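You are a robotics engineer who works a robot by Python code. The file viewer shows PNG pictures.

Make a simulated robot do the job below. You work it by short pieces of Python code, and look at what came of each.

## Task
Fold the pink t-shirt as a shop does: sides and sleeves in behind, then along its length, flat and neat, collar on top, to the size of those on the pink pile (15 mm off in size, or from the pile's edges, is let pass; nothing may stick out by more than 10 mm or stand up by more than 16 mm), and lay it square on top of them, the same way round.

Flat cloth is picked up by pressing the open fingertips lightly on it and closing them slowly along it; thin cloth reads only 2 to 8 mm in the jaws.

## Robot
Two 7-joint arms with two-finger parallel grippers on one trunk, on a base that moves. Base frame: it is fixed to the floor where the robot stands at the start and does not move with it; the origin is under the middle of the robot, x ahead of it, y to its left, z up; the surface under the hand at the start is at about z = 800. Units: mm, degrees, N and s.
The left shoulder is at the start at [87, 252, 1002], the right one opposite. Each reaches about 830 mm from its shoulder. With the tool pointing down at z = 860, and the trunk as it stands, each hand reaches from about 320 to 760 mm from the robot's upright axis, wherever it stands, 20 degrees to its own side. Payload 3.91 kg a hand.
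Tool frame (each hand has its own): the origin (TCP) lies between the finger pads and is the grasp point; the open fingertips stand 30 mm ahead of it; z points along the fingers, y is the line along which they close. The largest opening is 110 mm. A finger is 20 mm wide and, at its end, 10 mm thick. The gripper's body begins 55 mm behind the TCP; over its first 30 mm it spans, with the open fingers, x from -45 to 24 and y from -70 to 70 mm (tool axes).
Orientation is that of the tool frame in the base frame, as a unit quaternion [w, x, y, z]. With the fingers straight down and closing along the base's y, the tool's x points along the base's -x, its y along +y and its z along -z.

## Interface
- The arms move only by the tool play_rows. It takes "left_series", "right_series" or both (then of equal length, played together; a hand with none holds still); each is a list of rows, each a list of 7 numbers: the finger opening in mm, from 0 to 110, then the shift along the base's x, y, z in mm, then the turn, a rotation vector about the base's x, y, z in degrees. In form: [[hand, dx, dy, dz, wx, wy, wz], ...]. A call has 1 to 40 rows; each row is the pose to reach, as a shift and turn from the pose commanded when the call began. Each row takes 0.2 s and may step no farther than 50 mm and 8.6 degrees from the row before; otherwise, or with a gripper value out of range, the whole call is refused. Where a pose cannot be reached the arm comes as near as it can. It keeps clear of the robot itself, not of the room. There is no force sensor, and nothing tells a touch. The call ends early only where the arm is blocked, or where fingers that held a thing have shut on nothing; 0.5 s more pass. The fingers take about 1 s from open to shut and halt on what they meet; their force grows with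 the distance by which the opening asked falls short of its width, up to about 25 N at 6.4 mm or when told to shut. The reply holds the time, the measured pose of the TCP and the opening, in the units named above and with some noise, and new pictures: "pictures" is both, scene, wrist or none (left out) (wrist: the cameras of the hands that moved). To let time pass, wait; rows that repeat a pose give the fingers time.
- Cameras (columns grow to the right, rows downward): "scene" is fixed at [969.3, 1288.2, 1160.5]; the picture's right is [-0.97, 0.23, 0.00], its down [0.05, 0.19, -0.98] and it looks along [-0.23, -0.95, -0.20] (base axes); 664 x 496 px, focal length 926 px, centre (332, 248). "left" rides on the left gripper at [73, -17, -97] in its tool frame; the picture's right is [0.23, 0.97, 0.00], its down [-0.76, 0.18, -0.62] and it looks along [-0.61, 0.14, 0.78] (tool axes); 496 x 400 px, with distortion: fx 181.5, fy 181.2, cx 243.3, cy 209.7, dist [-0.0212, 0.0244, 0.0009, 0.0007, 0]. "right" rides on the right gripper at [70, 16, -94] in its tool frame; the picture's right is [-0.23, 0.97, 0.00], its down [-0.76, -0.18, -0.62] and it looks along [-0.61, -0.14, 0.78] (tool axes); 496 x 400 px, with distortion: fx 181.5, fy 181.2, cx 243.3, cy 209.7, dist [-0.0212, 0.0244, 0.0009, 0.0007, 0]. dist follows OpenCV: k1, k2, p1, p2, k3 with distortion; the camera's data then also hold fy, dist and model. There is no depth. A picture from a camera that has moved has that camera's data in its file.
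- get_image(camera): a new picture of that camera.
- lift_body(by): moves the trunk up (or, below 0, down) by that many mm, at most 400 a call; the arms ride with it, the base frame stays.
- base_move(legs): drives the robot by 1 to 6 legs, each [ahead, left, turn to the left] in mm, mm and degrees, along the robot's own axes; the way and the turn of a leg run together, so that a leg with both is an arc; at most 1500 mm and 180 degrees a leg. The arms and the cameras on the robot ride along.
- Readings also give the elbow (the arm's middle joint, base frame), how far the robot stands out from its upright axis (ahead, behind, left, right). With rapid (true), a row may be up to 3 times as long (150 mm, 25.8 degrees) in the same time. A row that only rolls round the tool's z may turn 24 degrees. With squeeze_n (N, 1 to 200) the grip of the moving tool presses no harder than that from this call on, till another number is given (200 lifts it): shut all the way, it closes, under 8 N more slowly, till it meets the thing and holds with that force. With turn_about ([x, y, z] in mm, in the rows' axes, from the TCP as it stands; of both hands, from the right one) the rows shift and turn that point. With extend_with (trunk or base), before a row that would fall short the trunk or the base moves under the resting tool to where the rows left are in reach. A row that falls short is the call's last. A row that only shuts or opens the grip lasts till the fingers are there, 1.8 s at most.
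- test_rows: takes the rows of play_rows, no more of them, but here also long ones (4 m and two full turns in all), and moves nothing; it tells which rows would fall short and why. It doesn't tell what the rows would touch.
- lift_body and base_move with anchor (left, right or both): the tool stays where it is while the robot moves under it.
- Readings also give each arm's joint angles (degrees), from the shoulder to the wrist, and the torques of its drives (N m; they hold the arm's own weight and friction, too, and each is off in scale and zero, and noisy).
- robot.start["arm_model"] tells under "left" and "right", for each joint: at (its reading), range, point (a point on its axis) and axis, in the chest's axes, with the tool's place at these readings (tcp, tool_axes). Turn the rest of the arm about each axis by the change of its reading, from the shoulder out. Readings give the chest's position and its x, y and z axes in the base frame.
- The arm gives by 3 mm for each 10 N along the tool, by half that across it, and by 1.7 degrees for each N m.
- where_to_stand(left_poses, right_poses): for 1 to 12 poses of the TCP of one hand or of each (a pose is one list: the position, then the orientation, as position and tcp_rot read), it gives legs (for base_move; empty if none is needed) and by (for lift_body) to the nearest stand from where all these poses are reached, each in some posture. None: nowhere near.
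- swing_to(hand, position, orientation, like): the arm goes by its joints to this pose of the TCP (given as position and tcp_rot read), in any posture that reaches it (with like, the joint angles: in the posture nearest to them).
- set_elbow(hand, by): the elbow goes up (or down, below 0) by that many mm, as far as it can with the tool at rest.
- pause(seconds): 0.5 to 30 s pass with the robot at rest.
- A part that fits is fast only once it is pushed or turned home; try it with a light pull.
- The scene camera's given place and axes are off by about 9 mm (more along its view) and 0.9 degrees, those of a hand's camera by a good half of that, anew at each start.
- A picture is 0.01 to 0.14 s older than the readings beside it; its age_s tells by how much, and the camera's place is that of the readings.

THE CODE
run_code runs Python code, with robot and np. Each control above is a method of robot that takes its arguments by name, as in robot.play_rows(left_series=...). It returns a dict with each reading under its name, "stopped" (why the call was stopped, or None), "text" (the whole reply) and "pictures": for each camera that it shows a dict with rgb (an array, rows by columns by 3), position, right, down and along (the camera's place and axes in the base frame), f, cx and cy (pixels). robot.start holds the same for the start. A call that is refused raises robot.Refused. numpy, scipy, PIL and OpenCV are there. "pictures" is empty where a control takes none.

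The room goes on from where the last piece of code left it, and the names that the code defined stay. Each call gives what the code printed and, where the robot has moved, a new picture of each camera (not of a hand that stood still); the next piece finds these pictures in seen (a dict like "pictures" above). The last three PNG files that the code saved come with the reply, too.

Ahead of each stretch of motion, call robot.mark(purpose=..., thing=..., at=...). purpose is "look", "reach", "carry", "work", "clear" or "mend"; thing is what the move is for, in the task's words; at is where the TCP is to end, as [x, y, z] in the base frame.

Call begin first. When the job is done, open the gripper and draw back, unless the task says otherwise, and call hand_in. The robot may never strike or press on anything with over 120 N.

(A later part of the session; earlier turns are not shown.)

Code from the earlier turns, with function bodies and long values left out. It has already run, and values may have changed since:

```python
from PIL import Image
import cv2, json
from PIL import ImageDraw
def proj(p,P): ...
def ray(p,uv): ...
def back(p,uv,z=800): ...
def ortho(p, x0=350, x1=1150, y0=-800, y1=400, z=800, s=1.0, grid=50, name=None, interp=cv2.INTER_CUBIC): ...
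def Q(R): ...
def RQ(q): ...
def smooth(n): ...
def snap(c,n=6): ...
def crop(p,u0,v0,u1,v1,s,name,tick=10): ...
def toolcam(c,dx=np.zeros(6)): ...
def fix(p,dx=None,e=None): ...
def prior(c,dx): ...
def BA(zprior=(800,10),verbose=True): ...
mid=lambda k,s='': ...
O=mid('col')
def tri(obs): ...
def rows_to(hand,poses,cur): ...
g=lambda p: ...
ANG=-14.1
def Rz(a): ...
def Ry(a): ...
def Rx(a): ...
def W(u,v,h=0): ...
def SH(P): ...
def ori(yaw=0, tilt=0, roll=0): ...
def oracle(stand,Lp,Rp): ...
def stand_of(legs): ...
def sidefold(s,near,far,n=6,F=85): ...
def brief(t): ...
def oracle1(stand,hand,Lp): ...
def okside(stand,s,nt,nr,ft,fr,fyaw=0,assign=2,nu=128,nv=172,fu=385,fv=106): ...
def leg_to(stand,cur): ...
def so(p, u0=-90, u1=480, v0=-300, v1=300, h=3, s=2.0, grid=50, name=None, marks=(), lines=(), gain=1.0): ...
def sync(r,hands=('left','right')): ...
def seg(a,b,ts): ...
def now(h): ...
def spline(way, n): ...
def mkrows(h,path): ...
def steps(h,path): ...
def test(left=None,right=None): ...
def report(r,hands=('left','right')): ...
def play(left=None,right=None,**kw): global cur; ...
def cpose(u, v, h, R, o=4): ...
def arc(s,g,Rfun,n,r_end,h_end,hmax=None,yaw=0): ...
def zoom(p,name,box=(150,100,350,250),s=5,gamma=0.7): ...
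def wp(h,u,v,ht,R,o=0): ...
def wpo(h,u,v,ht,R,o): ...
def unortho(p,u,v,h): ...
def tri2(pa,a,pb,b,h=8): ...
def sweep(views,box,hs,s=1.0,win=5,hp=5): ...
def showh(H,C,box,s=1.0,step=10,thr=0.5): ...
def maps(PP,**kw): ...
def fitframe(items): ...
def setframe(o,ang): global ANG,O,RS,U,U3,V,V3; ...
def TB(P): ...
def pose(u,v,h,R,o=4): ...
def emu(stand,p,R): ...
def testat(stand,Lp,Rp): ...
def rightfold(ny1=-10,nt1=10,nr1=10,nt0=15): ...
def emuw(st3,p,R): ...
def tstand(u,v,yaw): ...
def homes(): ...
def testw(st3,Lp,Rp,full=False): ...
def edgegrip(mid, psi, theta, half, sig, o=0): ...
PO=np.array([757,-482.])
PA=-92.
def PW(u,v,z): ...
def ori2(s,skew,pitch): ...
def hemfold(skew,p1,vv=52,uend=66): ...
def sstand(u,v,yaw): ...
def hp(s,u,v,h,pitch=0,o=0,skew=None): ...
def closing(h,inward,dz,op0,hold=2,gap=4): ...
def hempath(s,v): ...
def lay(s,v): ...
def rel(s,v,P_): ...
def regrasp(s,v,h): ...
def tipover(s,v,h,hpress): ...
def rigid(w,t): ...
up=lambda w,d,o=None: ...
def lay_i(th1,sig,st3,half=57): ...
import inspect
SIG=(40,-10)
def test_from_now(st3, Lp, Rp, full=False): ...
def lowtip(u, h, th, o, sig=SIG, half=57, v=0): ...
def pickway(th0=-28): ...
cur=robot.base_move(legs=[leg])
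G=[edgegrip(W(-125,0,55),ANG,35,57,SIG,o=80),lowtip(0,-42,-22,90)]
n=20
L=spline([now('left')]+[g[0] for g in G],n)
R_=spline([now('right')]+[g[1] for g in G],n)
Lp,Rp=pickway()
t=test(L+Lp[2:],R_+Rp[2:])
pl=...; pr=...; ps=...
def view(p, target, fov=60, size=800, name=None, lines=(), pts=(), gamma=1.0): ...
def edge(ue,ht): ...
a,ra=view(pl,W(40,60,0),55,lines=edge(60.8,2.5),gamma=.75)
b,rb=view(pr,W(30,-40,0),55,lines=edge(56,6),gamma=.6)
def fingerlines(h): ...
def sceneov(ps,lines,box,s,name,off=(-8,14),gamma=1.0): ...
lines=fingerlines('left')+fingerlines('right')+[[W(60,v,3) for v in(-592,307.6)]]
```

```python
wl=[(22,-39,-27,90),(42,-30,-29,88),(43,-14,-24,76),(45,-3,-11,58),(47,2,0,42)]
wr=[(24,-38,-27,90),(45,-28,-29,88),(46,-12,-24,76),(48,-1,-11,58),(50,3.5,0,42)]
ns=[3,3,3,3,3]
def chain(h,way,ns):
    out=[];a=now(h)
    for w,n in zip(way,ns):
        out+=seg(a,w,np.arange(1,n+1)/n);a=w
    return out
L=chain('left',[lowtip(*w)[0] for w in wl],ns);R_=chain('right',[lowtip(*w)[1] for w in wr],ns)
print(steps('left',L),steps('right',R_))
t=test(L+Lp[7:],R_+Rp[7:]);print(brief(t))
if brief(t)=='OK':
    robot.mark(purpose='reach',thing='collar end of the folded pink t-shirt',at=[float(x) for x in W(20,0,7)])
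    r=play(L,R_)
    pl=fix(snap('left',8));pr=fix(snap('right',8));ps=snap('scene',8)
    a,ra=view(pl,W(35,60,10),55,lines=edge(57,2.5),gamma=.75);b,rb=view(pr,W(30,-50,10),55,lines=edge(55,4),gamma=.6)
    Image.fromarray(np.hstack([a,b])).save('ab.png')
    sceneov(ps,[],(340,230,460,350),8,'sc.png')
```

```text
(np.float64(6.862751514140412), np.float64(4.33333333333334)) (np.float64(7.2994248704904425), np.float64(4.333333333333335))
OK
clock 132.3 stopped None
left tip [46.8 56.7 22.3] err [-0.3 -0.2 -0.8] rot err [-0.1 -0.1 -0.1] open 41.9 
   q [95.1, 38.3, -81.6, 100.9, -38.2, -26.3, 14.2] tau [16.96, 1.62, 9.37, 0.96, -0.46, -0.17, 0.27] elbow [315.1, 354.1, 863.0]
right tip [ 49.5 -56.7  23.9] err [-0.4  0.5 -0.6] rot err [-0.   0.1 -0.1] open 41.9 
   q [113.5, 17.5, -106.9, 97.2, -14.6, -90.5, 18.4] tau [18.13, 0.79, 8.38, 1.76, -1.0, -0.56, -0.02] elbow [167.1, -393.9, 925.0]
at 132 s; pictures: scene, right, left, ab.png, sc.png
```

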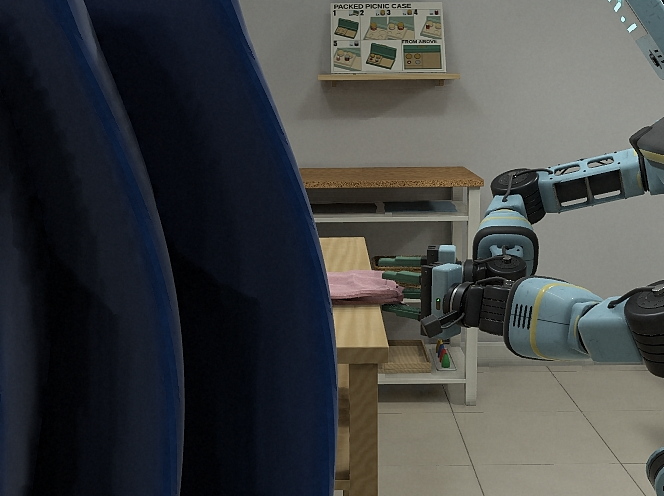

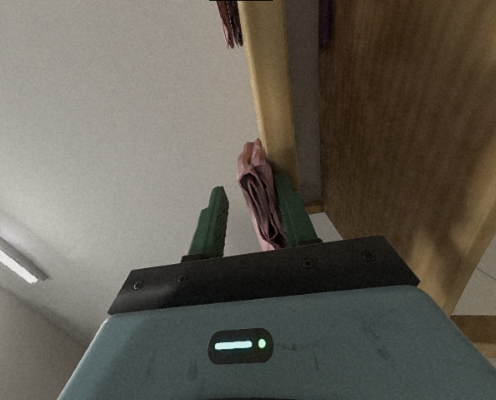

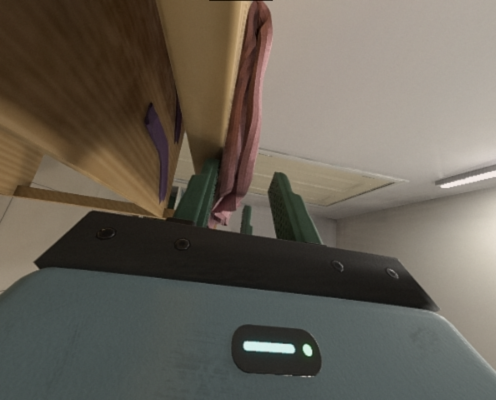

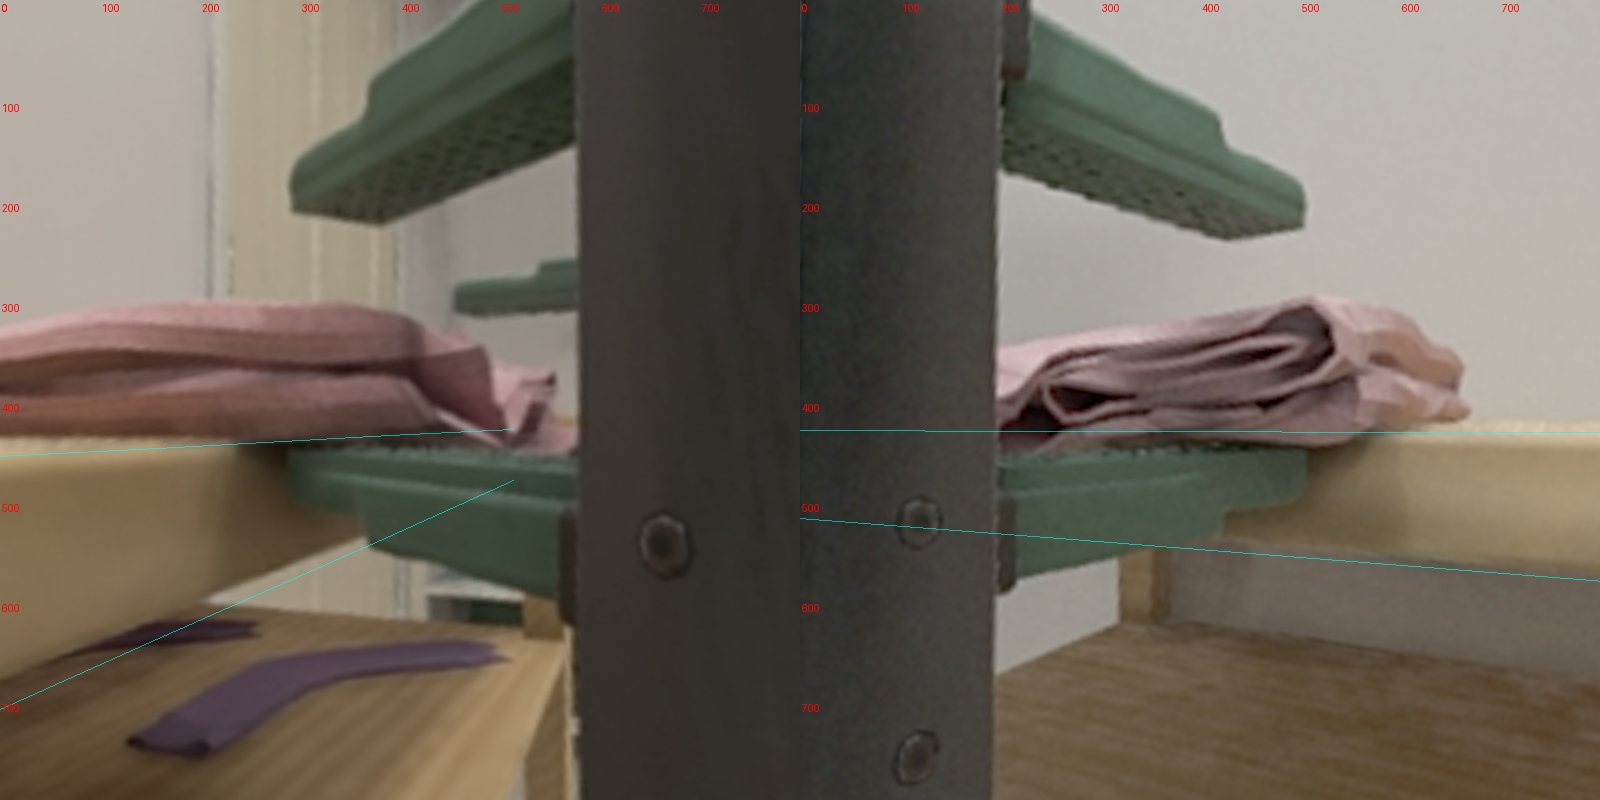

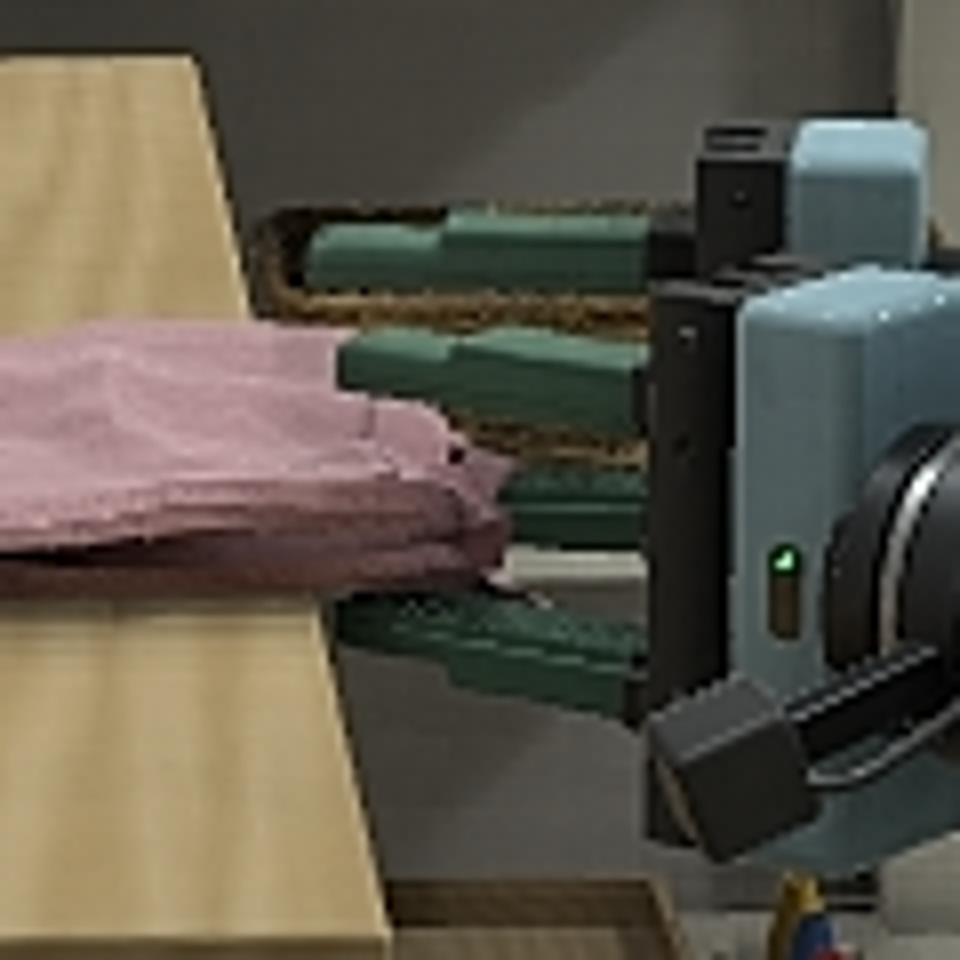

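```python
def g2(u,h,th,o,du=(0,3),dh=(0,1.5),v=0):
    return [edgegrip(W(u+du[i],v,h+dh[i]),ANG,th,57,SIG,o=o)[i] for i in(0,1)]
seq=[g2(47,19.5,0,36),g2(47,16,0,28),g2(47,13,0,20),g2(47,11,0,12),g2(47,10.5,0,0),g2(47,10.5,0,0)]
robot.mark(purpose='reach',thing='collar end of the folded pink t-shirt',at=[float(x) for x in W(20,0,11)])
r=play([s[0] for s in seq],[s[1] for s in seq])
pl=fix(snap('left',8));pr=fix(snap('right',8));ps=snap('scene',8)
a,ra=view(pl,W(45,60,10),65,gamma=.75);b,rb=view(pr,W(30,-50,10),55,gamma=.6)
Image.fromarray(np.hstack([a,b])).save('ab.png')
sceneov(ps,[],(320,230,440,350),8,'sc.png')
```

```text
clock 134.2 stopped None
left tip [46.8 57.3 10.8] err [-0.1  0.4  0.2] rot err [-0.1 -0.1 -0.1] open 7.3 
   q [92.9, 37.7, -80.3, 99.7, -41.0, -25.5, 15.3] tau [15.9, 1.16, 9.28, 0.84, -0.45, -0.18, 0.3] elbow [311.0, 353.1, 854.2]
right tip [ 49.6 -57.   11.7] err [-0.3  0.1 -0.3] rot err [-0.   0.1 -0.1] open 7.9 
   q [112.2, 17.1, -107.3, 95.9, -15.8, -90.1, 19.2] tau [17.56, -0.02, 7.83, 1.6, -0.95, -0.57, 0.03] elbow [166.0, -392.0, 917.1]
at 135 s; pictures: scene, right, left, ab.png, sc.png
```

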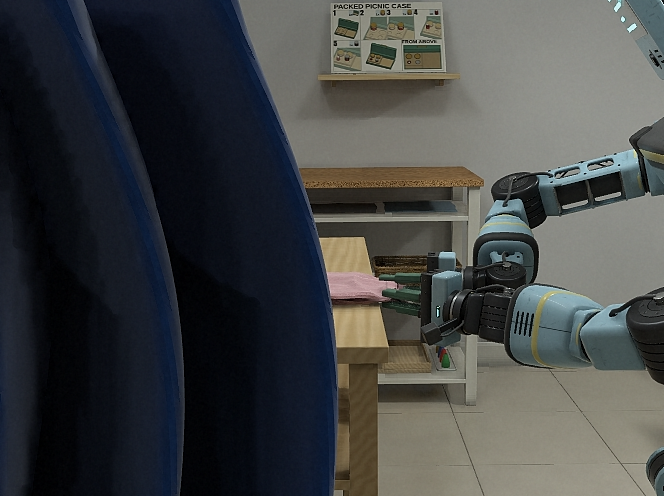

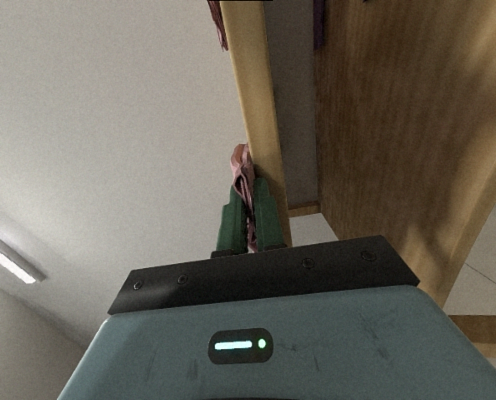

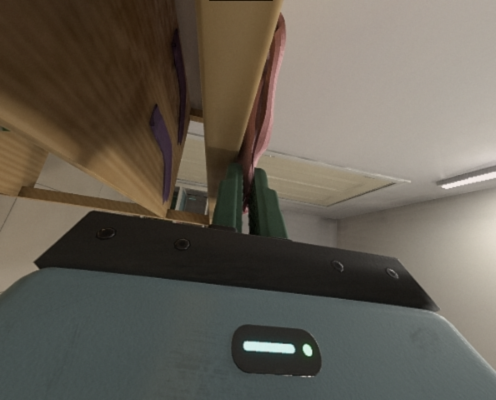

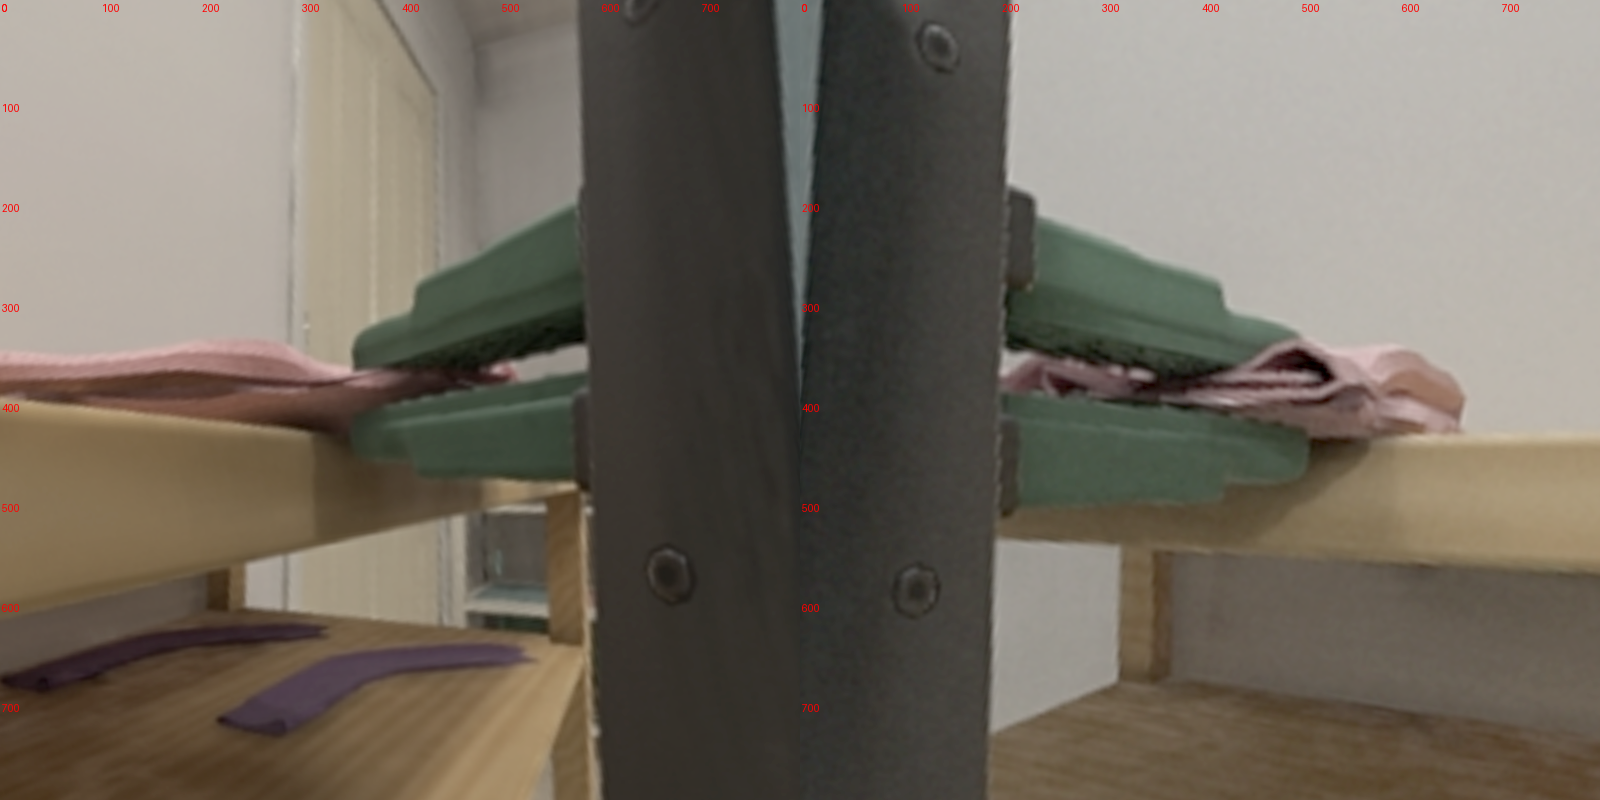

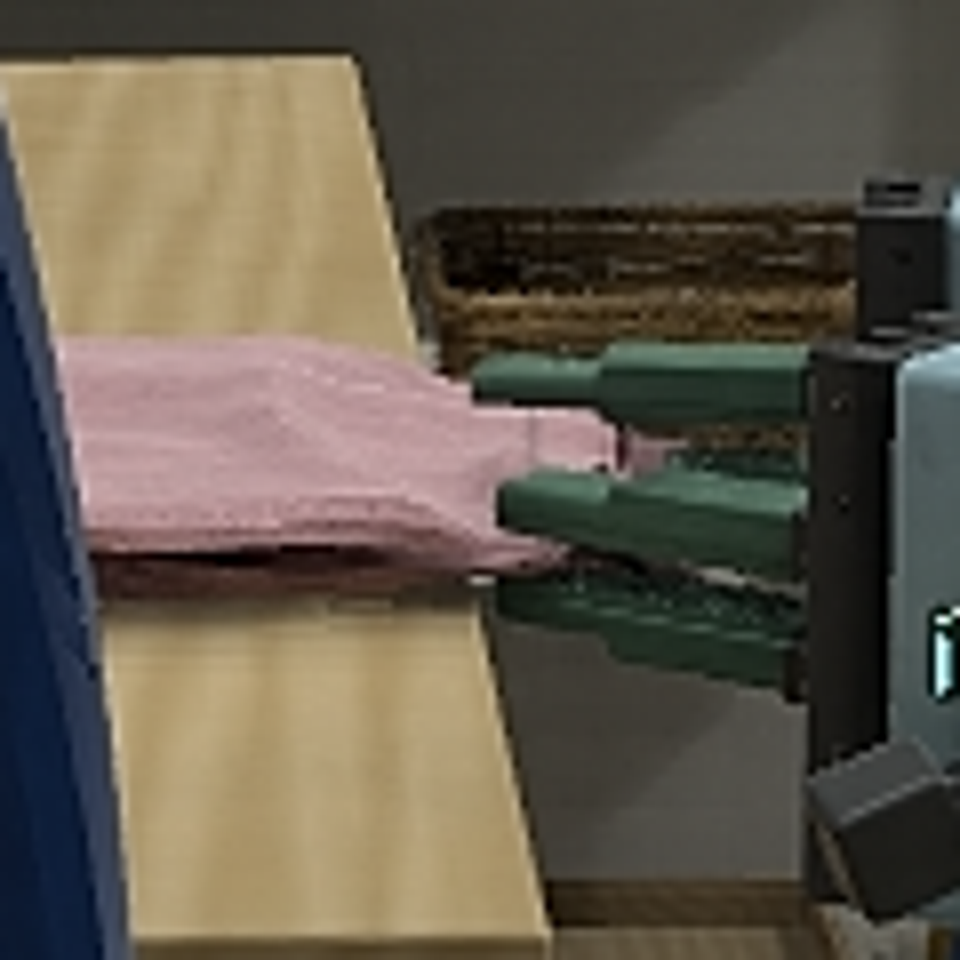

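```python
way=[g2(49,40,10,0),g2(52,80,28,0),g2(50,118,47,0),g2(38,152,66,0),g2(0,190,83,0),g2(-70,218,90,0)]
n=20
L=spline([now('left')]+[g[0] for g in way],n);R_=spline([now('right')]+[g[1] for g in way],n)
print(steps('left',L),steps('right',R_))
print(max(abs(np.linalg.norm((a[1]+a[2].apply([0,0,30]))-(b[1]+b[2].apply([0,0,30])))-114) for a,b in zip(L,R_)))
t=test(L,R_);print(t)
```

```text
(np.float64(22.050032318385558), np.float64(5.958861357315163)) (np.float64(22.093355490267903), np.float64(5.951160029970665))
0.061602801882443714
every row is in reach
at 135 s; pictures: scene
```

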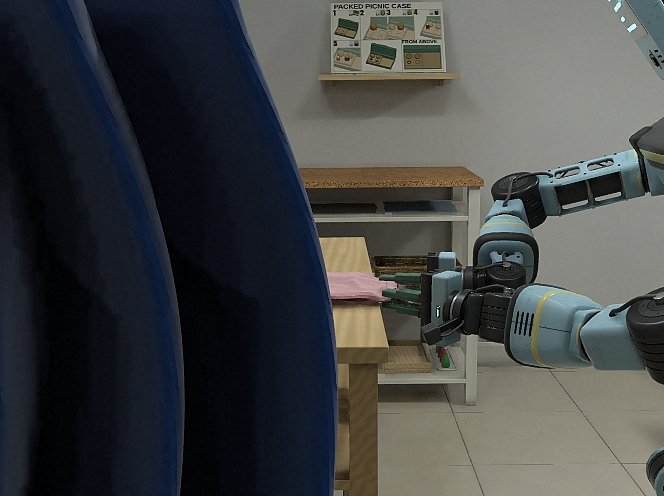

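```python
def pg(u,z,th,o=0,v=0,psi=88): return edgegrip(PW(u,v,z),psi,th,57,SIG,o=o)
def layway(th1=130):
    return [pg(178,1015,100),pg(170,975,min(112,th1)),pg(135,945,min(122,th1)),pg(95,905,th1),pg(49,852,th1),pg(-8,875,th1,30)]
liftw=[way[1],way[3],way[5]]
def test_lay(st,th1=130,pre=liftw,full=False,lw=None):
    st3=tstand(*st);G=layway(th1) if lw is None else lw
    mid=edgegrip(Rz(st3[2]).apply([530,0,1020])+[st3[0],st3[1],0],st3[2]+40,92,57,SIG)
    G=[mid]+G
    A=[g[0] for g in pre]+[(g[0][0],*emuw(st3,g[0][1],g[0][2])) for g in G];B=[g[1] for g in pre]+[(g[1][0],*emuw(st3,g[1][1],g[1][2])) for g in G]
    t=test(A,B).replace('\n',' | ');return t if full else brief(t)
for v in(-640,-680,-720,-760,-800):
  for y in(10,20,30,40):
    print((v,y),test_lay((-290,v,y)))
```

```text
(-640, 10) left: row 5, 6 (row 5:  would meet the robot's body; short by 21.0 || right: row 10 (row 10:  would meet the robot's body; short by 60.0
(-640, 20) left: row 5, 6, 7 (row 5:  would meet the robot's body; short by 73.0
(-640, 30) left: row 5, 6, 7, 8 (row 5:  would meet the robot's body; short by 141.0
(-640, 40) left: row 5, 6, 7, 8, 9, 10 (row 5:  would meet the robot's body; short by 194.0 || right: row 5, 6 (row 5: joint 1, 6 at its end (1 is at the shoulder); short by 21.0
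(-680, 10) right: row 9, 10 (row 9:  would meet the robot's body; short by 70.0
(-680, 20) left: row 5, 6 (row 5:  would meet the robot's body; short by 43.0 || right: row 10 (row 10:  would meet the robot's body; short by 13.0
(-680, 30) left: row 5, 6, 7 (row 5:  would meet the robot's body; short by 107.0
(-680, 40) left: row 5, 6, 7, 8, 9 (row 5:  would meet the robot's body; short by 163.0
(-720, 10) right: row 8, 9, 10 (row 8:  would meet the robot's body; short by 57.0
(-720, 20) left: row 5 (row 5:  would meet the robot's body; short by 11.0 || right: row 10 (row 10:  would meet the robot's body; short by 60.0
(-720, 30) left: row 5, 6, 7 (row 5:  would meet the robot's body; short by 73.0
(-720, 40) left: row 5, 6, 7, 8 (row 5:  would meet the robot's body; short by 132.0
(-760, 10) right: row 7, 8, 9, 10 (row 7:  would meet the robot's body; short by 42.0
(-760, 20) right: row 9, 10 (row 9:  would meet the robot's body; short by 70.0
(-760, 30) left: row 5, 6 (row 5:  would meet the robot's body; short by 42.0 || right: row 10 (row 10:  would meet the robot's body; short by 15.0
(-760, 40) left: row 5, 6, 7 (row 5:  would meet the robot's body; short by 99.0
(-800, 10) right: row 5, 6, 7, 8, 9, 10 (row 5:  would meet the robot's body; short by 11.0
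(-800, 20) right: row 8, 9, 10 (row 8:  would meet the robot's body; short by 51.0
(-800, 30) left: row 5 (row 5:  would meet the robot's body; short by 12.0 || right: row 10 (row 10:  would meet the robot's body; short by 61.0
(-800, 40) left: row 5, 6, 7 (row 5:  would meet the robot's body; short by 68.0
at 135 s; pictures: scene
```

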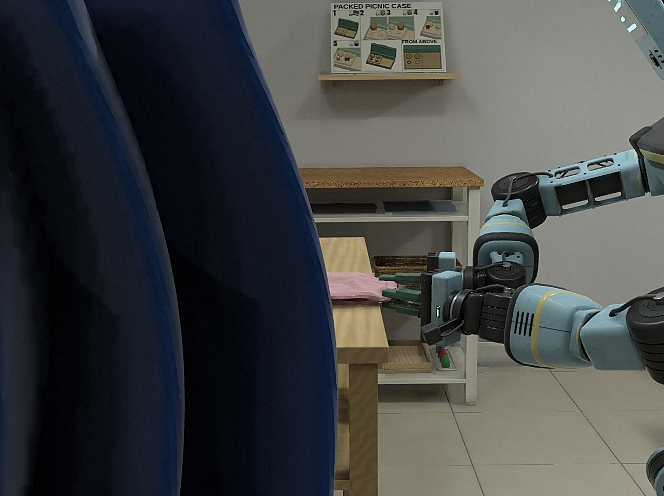

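```python
def asp(w): return [*map(float,w[1]),*map(float,Q(w[2]))]
for th1 in(130,140):
    G=layway(th1)
    r=robot.where_to_stand(left_poses=[asp(g[0]) for g in G],right_poses=[asp(g[1]) for g in G]);print(r['text'])
print(test_lay((-290,-720,20),full=True))
print(test_lay((-290,-760,20),full=True))
```

```text
legs: None
by: None
legs: None
by: None
left hand would fall short: row 5 (row 5: the arm would meet the robot's body; short by 11.0 mm and 2.0 degrees; another posture of the arm reaches the last pose; with extend_with the robot looks for a place from which the rows are in reach) | right hand would fall short: row 10 (row 10: the arm would meet the robot's body; short by 60.0 mm and 0.0 degrees; no clear posture reaches the last pose from here; it does with the base 100.0 mm ahead and 0.0 to the left; it does with the tool turned by [13.0, -22.0, 16.0] degrees about the base axes; with extend_with the robot looks for a place from which the rows are in reach)
right hand would fall short: row 9, 10 (row 9: the arm would meet the robot's body; short by 70.0 mm and 0.0 degrees; no clear posture reaches the last pose from here; it does with the base 71.0 mm ahead and 71.0 to the left; it does with the tool turned by [13.0, -22.0, 16.0] degrees about the base axes; with extend_with the robot looks for a place from which the rows are in reach)
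at 135 s; pictures: scene
```

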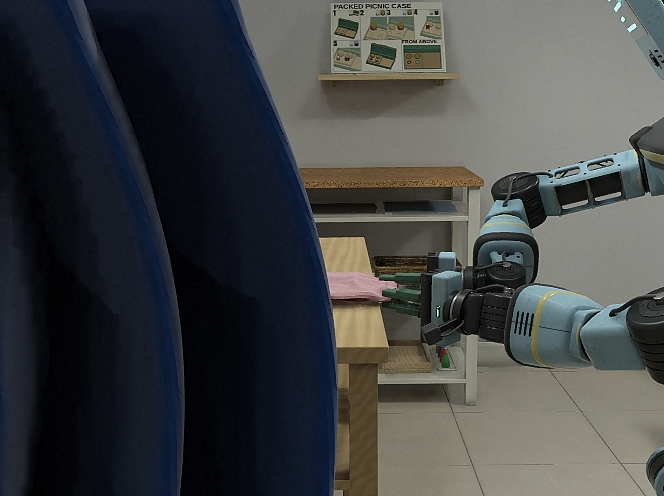

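```python
def layway(th1=130,th0=116):
    return [pg(165,1010,th0),pg(160,972,(th0+th1)/2),pg(130,942,th1),pg(92,902,th1),pg(49,852,th1),pg(25,860,th1-5,30),pg(-8,875,th1-14,36)]
def test_lay(st,lw,pre=liftw,full=False):
    st3=tstand(*st)
    mid=edgegrip(Rz(st3[2]).apply([530,0,1020])+[st3[0],st3[1],0],st3[2]+40,100,57,SIG)
    G=[mid]+lw
    A=[g[0] for g in pre]+[(g[0][0],*emuw(st3,g[0][1],g[0][2])) for g in G];B=[g[1] for g in pre]+[(g[1][0],*emuw(st3,g[1][1],g[1][2])) for g in G]
    t=test(A,B).replace('\n',' | ');return t if full else brief(t)
for th1 in(130,138):
 for v in(-620,-660,-700,-740):
  for y in(12,18,24,30):
    print(th1,(v,y),test_lay((-290,v,y),layway(th1,th1-12)))
```

```text
130 (-620, 12) OK
130 (-620, 18) left: row 5, 6 (row 5:  would meet the robot's body; short by 35.0
130 (-620, 24) left: row 5, 6, 7, 8 (row 5:  would meet the robot's body; short by 70.0
130 (-620, 30) left: row 5, 6, 7, 8, 9 (row 5:  would meet the robot's body; short by 106.0
130 (-660, 12) right: row 11 (row 11:  would meet the robot's body; short by 17.0
130 (-660, 18) OK
130 (-660, 24) left: row 5, 6 (row 5:  would meet the robot's body; short by 36.0
130 (-660, 30) left: row 5, 6, 7, 8 (row 5:  would meet the robot's body; short by 72.0
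130 (-700, 12) right: row 8, 9, 10, 11 (row 8:  would meet the robot's body; short by 22.0
130 (-700, 18) OK
130 (-700, 24) OK
130 (-700, 30) left: row 5, 6 (row 5:  would meet the robot's body; short by 36.0
130 (-740, 12) right: row 7, 8, 9, 10, 11 (row 7:  would meet the robot's body; short by 33.0
130 (-740, 18) right: row 9, 10, 11 (row 9:  would meet the robot's body; short by 66.0
130 (-740, 24) OK
130 (-740, 30) OK
138 (-620, 12) OK
138 (-620, 18) left: row 5, 6 (row 5:  would meet the robot's body; short by 12.0
138 (-620, 24) left: row 5, 6, 7 (row 5:  would meet the robot's body; short by 58.0
138 (-620, 30) left: row 5, 6, 7, 8 (row 5:  would meet the robot's body; short by 94.0
138 (-660, 12) right: row 9, 10, 11 (row 9:  would meet the robot's body; short by 44.0
138 (-660, 18) OK
138 (-660, 24) left: row 5, 6 (row 5:  would meet the robot's body; short by 24.0
138 (-660, 30) left: row 5, 6, 7 (row 5:  would meet the robot's body; short by 55.0
138 (-700, 12) right: row 7, 8, 9, 10, 11 (row 7:  would meet the robot's body; short by 4.0
138 (-700, 18) right: row 9, 10, 11 (row 9:  would meet the robot's body; short by 27.0
138 (-700, 24) OK
138 (-700, 30) left: row 5, 6 (row 5:  would meet the robot's body; short by 20.0
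138 (-740, 12) left: row 7 (row 7:  would meet the other arm; short by 35.0 || right: row 8, 9, 10, 11 (row 8: joint 2, 6 at its end (1 is at the shoulder); short by 46.0
138 (-740, 18) right: row 8, 9, 10, 11 (row 8:  would meet the robot's body; short by 43.0
138 (-740, 24) right: row 9, 10, 11 (row 9:  would meet the robot's body; short by 11.0
138 (-740, 30) OK
at 135 s; pictures: scene
```

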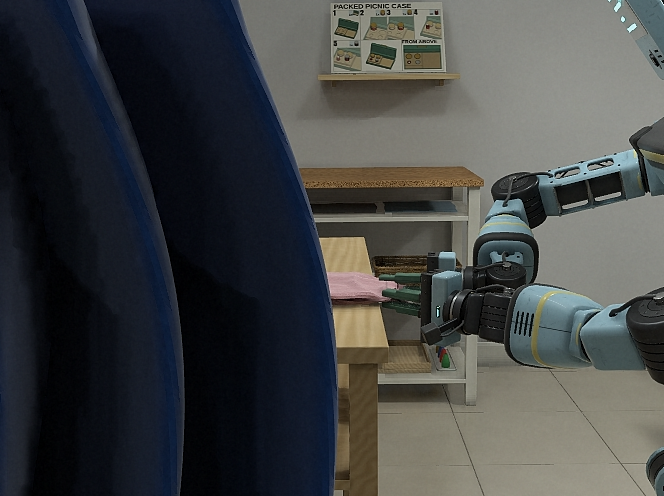

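```python
robot.mark(purpose='carry',thing='folded pink t-shirt',at=[float(x) for x in PW(30,0,875)])
r=play(L,R_)
pl=fix(snap('left',8));pr=fix(snap('right',8));ps=snap('scene',8)
a,ra=view(pl,W(-70,0,140),70,gamma=.75);b,rb=view(pr,W(-70,0,140),70,gamma=.6)
Image.fromarray(np.hstack([a,b])).save('ab.png')
sceneov(ps,[],(380,120,560,300),5,'sc.png')
```

```text
clock 140.5 stopped None
left tip [-70.2  57.6 217.8] err [-0.   0.6 -0.2] rot err [ 0.1  0.1 -0.1] open 6.9 
   q [123.2, 27.5, -53.7, 88.9, 103.6, -88.5, -21.7] tau [18.4, -0.91, 8.46, -2.22, 0.32, 0.58, 0.26] elbow [362.1, 288.0, 1006.9]
right tip [-67.3 -57.7 218.6] err [-0.5 -0.5 -0.9] rot err [-0.1 -0.1 -0.2] open 7.6 
   q [151.2, 9.1, -89.9, 65.6, 105.6, -112.0, -36.1] tau [18.51, 2.16, 6.84, -2.25, -0.2, -0.57, -0.02] elbow [165.1, -342.0, 1147.0]
at 141 s; pictures: scene, right, left, ab.png, sc.png
```

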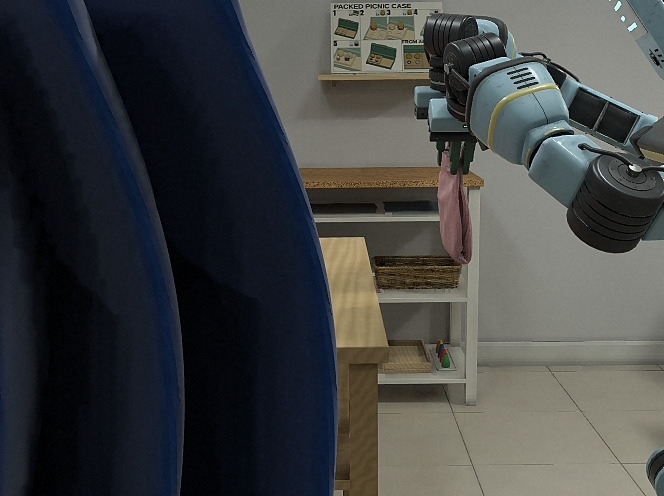

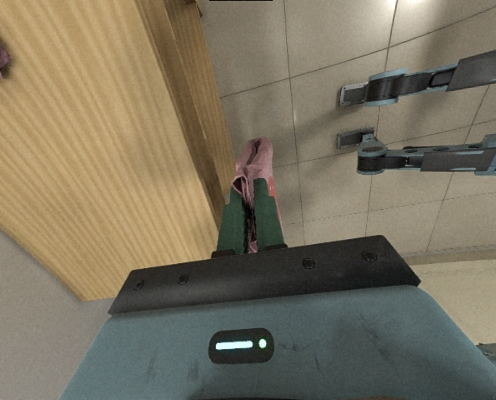

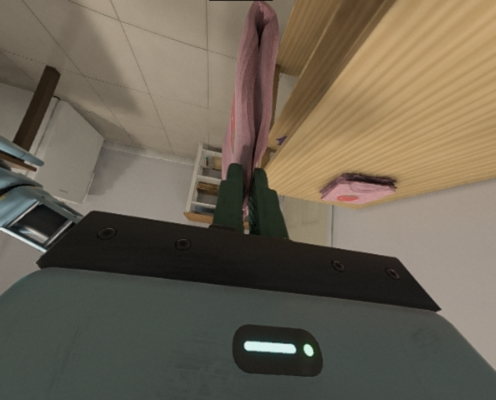

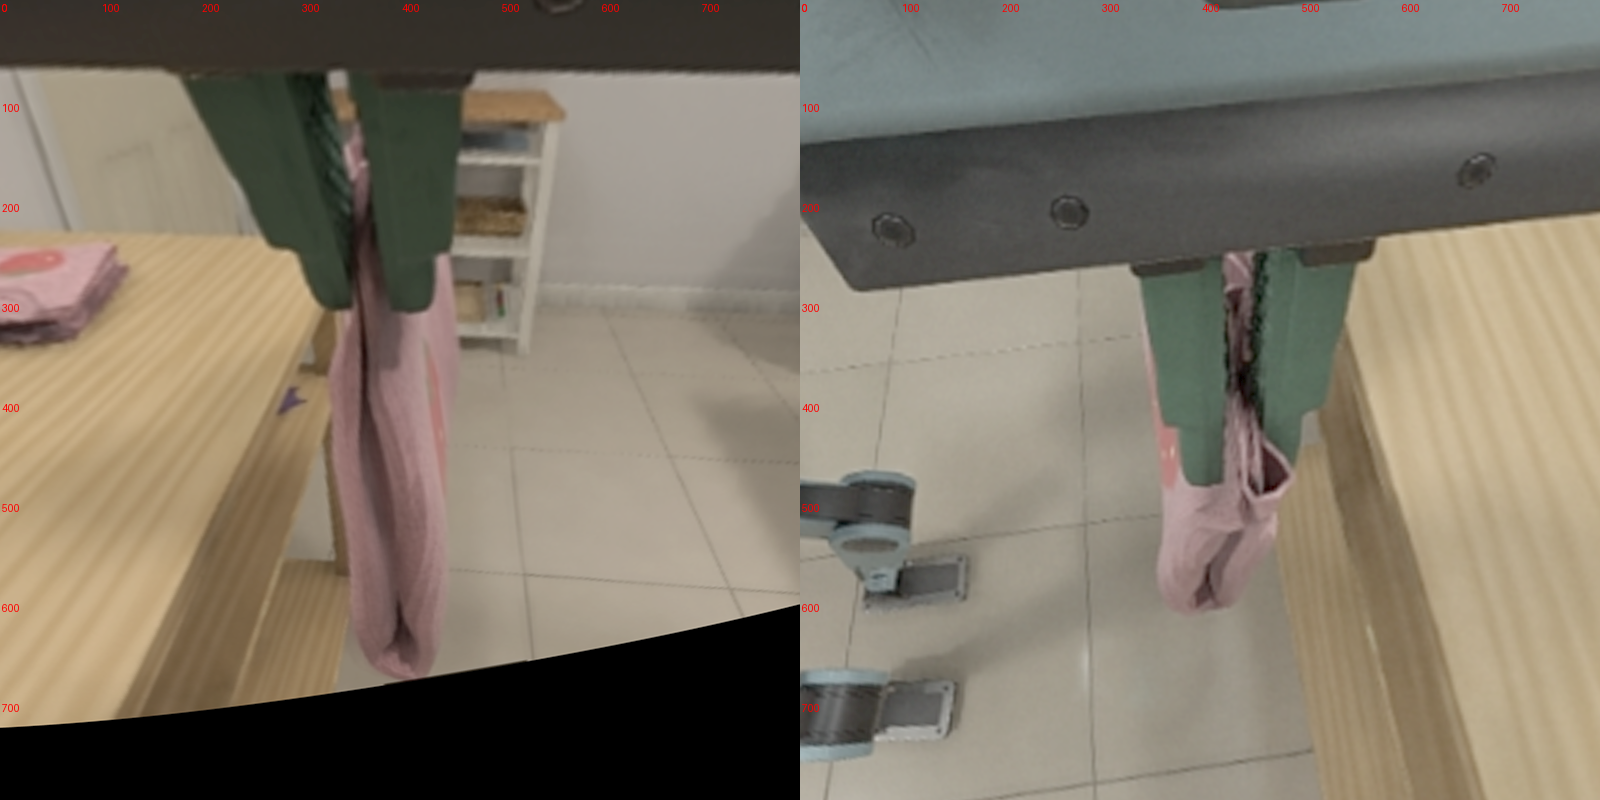

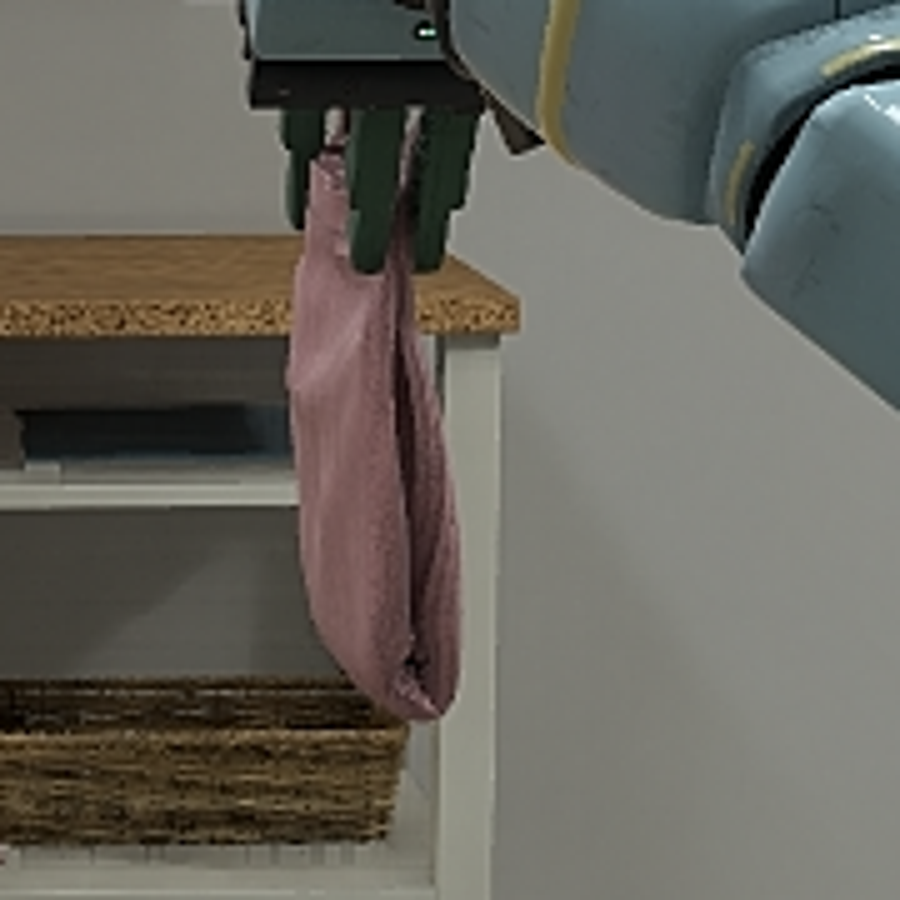

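```python
for st in[(-292,-705,22.5),(-300,-705,22.5),(-300,-695,22.5),(-300,-715,22.5),(-305,-705,22.5),(-300,-705,24),(-300,-705,21)]:
    print(st,test_lay(st,layway(132,118),pre=[]))
leg=leg_to((-290+60,-705+307.6,22.5),cur);print(leg)
```

```text
(-292, -705, 22.5) OK
(-300, -705, 22.5) OK
(-300, -695, 22.5) OK
(-300, -715, 22.5) OK
(-305, -705, 22.5) OK
(-300, -705, 24) OK
(-300, -705, 21) OK
[320.2011048706902, -509.47744446364095, 26.15]
at 141 s; pictures: scene
```

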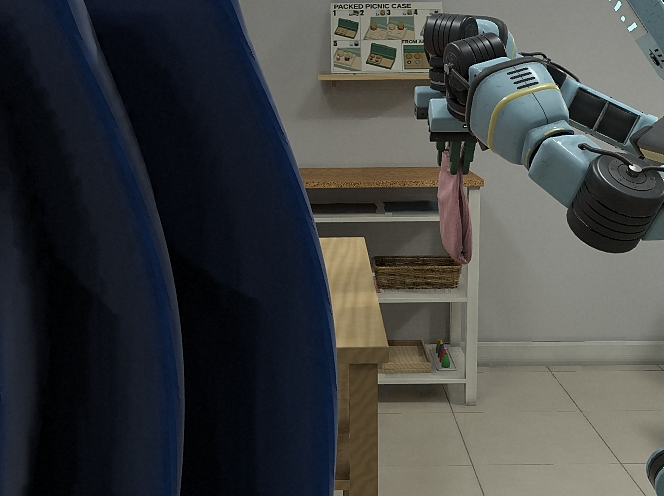

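```python
leg=leg_to((-292+60,-708+307.6,22.5),cur)
robot.mark(purpose='carry',thing='folded pink t-shirt',at=[float(x) for x in PW(30,0,875)])
old={h:now(h) for h in('left','right')};b0=cur['robot x, y, heading']
cur=robot.base_move(legs=[leg]);sync(cur)
print(cur['stopped'],cur['robot x, y, heading'],TB(np.array([*cur['robot x, y, heading'][:2],0])),cur['chest position']);report(cur)
pl=fix(snap('left',8));pr=fix(snap('right',8))
Image.fromarray(np.hstack([pl['rgb'],pr['rgb']])).resize((1984,800),Image.BICUBIC).save('raw.png')
```

```text
None [154.2, -488.5, 9.8] [-294.87185372 -700.58473555] [221.8, -478.0, 1014.3]
left tip [ 260.5 -142.4  217.7] err [0. 0. 0.] rot err [0. 0. 0.] open 6.9 
   q [123.2, 27.4, -53.7, 88.7, 103.7, -88.5, -21.9] tau [18.43, 0.27, 8.45, -1.88, 0.18, 0.69, 0.35] elbow [476.8, -46.1, 1007.0]
right tip [ 313.5 -243.8  218.6] err [0. 0. 0.] rot err [0. 0. 0.] open 7.6 
   q [151.2, 9.0, -89.9, 65.4, 105.6, -112.1, -36.1] tau [18.83, 2.74, 6.69, -1.93, -0.2, -0.42, 0.0] elbow [580.1, -696.0, 1147.1]
at 146 s; pictures: scene, right, left, raw.png
```

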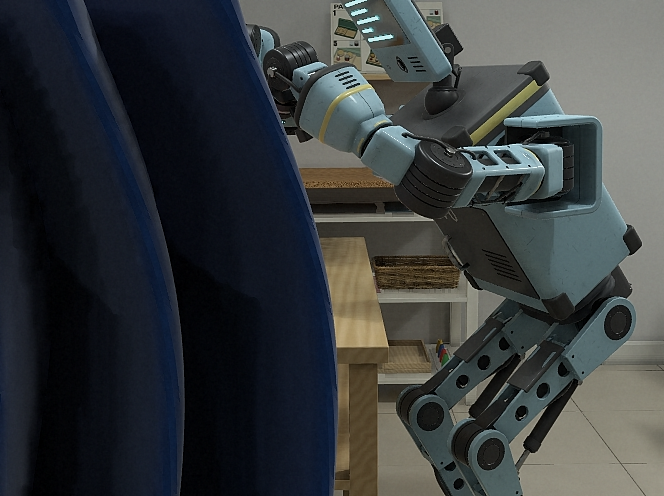

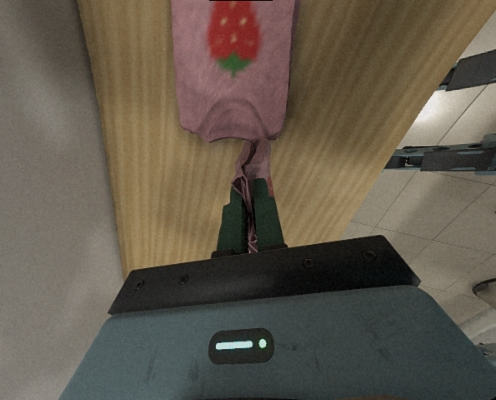

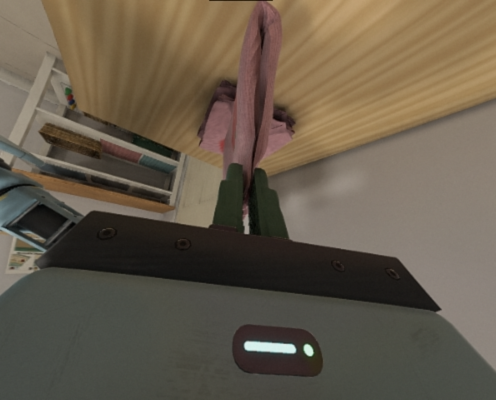

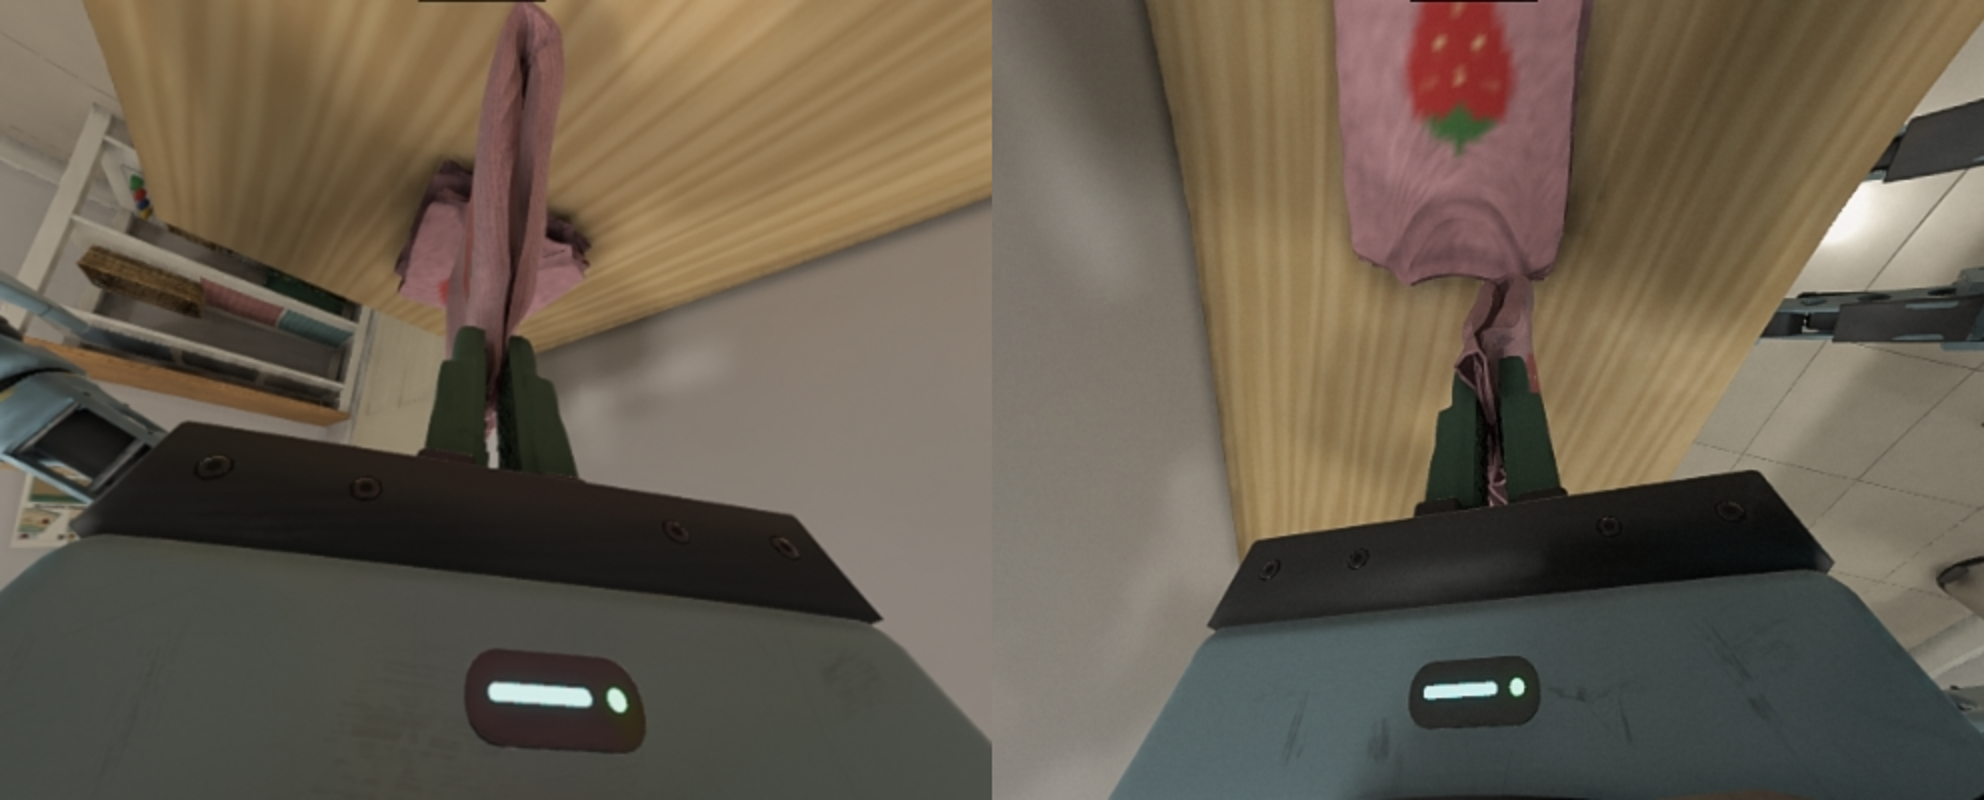

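```python
OLD=(O.copy(),ANG)
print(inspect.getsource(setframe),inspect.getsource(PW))
setframe(np.array(PO,float),PA)
print(W(10,20,5),PW(10,20,801))
PILE=[[(0,50),(12,86),(197,77),(197,-77),(12,-86),(0,-50),(0,50)]]
so(pr,-60,240,-150,150,h=34,s=2.6,grid=20,name='a.png',gain=1.3);so(pl,-60,240,-150,150,h=34,s=2.6,grid=20,name='b.png',gain=1.3)
Image.fromarray(np.hstack([np.array(Image.open('a.png')),np.array(Image.open('b.png'))])).save('ab.png')
print(SH(pl['position']),SH(pr['position']))
P_pile0=(pl,pr)
```

```text
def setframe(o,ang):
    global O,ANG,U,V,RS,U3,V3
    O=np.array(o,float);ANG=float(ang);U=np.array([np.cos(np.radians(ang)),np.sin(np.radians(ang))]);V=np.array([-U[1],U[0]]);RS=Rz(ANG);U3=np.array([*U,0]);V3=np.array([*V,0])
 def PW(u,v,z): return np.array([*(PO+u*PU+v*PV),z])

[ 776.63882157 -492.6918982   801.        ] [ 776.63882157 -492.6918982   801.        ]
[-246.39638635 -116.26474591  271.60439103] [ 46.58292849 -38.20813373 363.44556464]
at 146 s; pictures: a.png, b.png, ab.png
```

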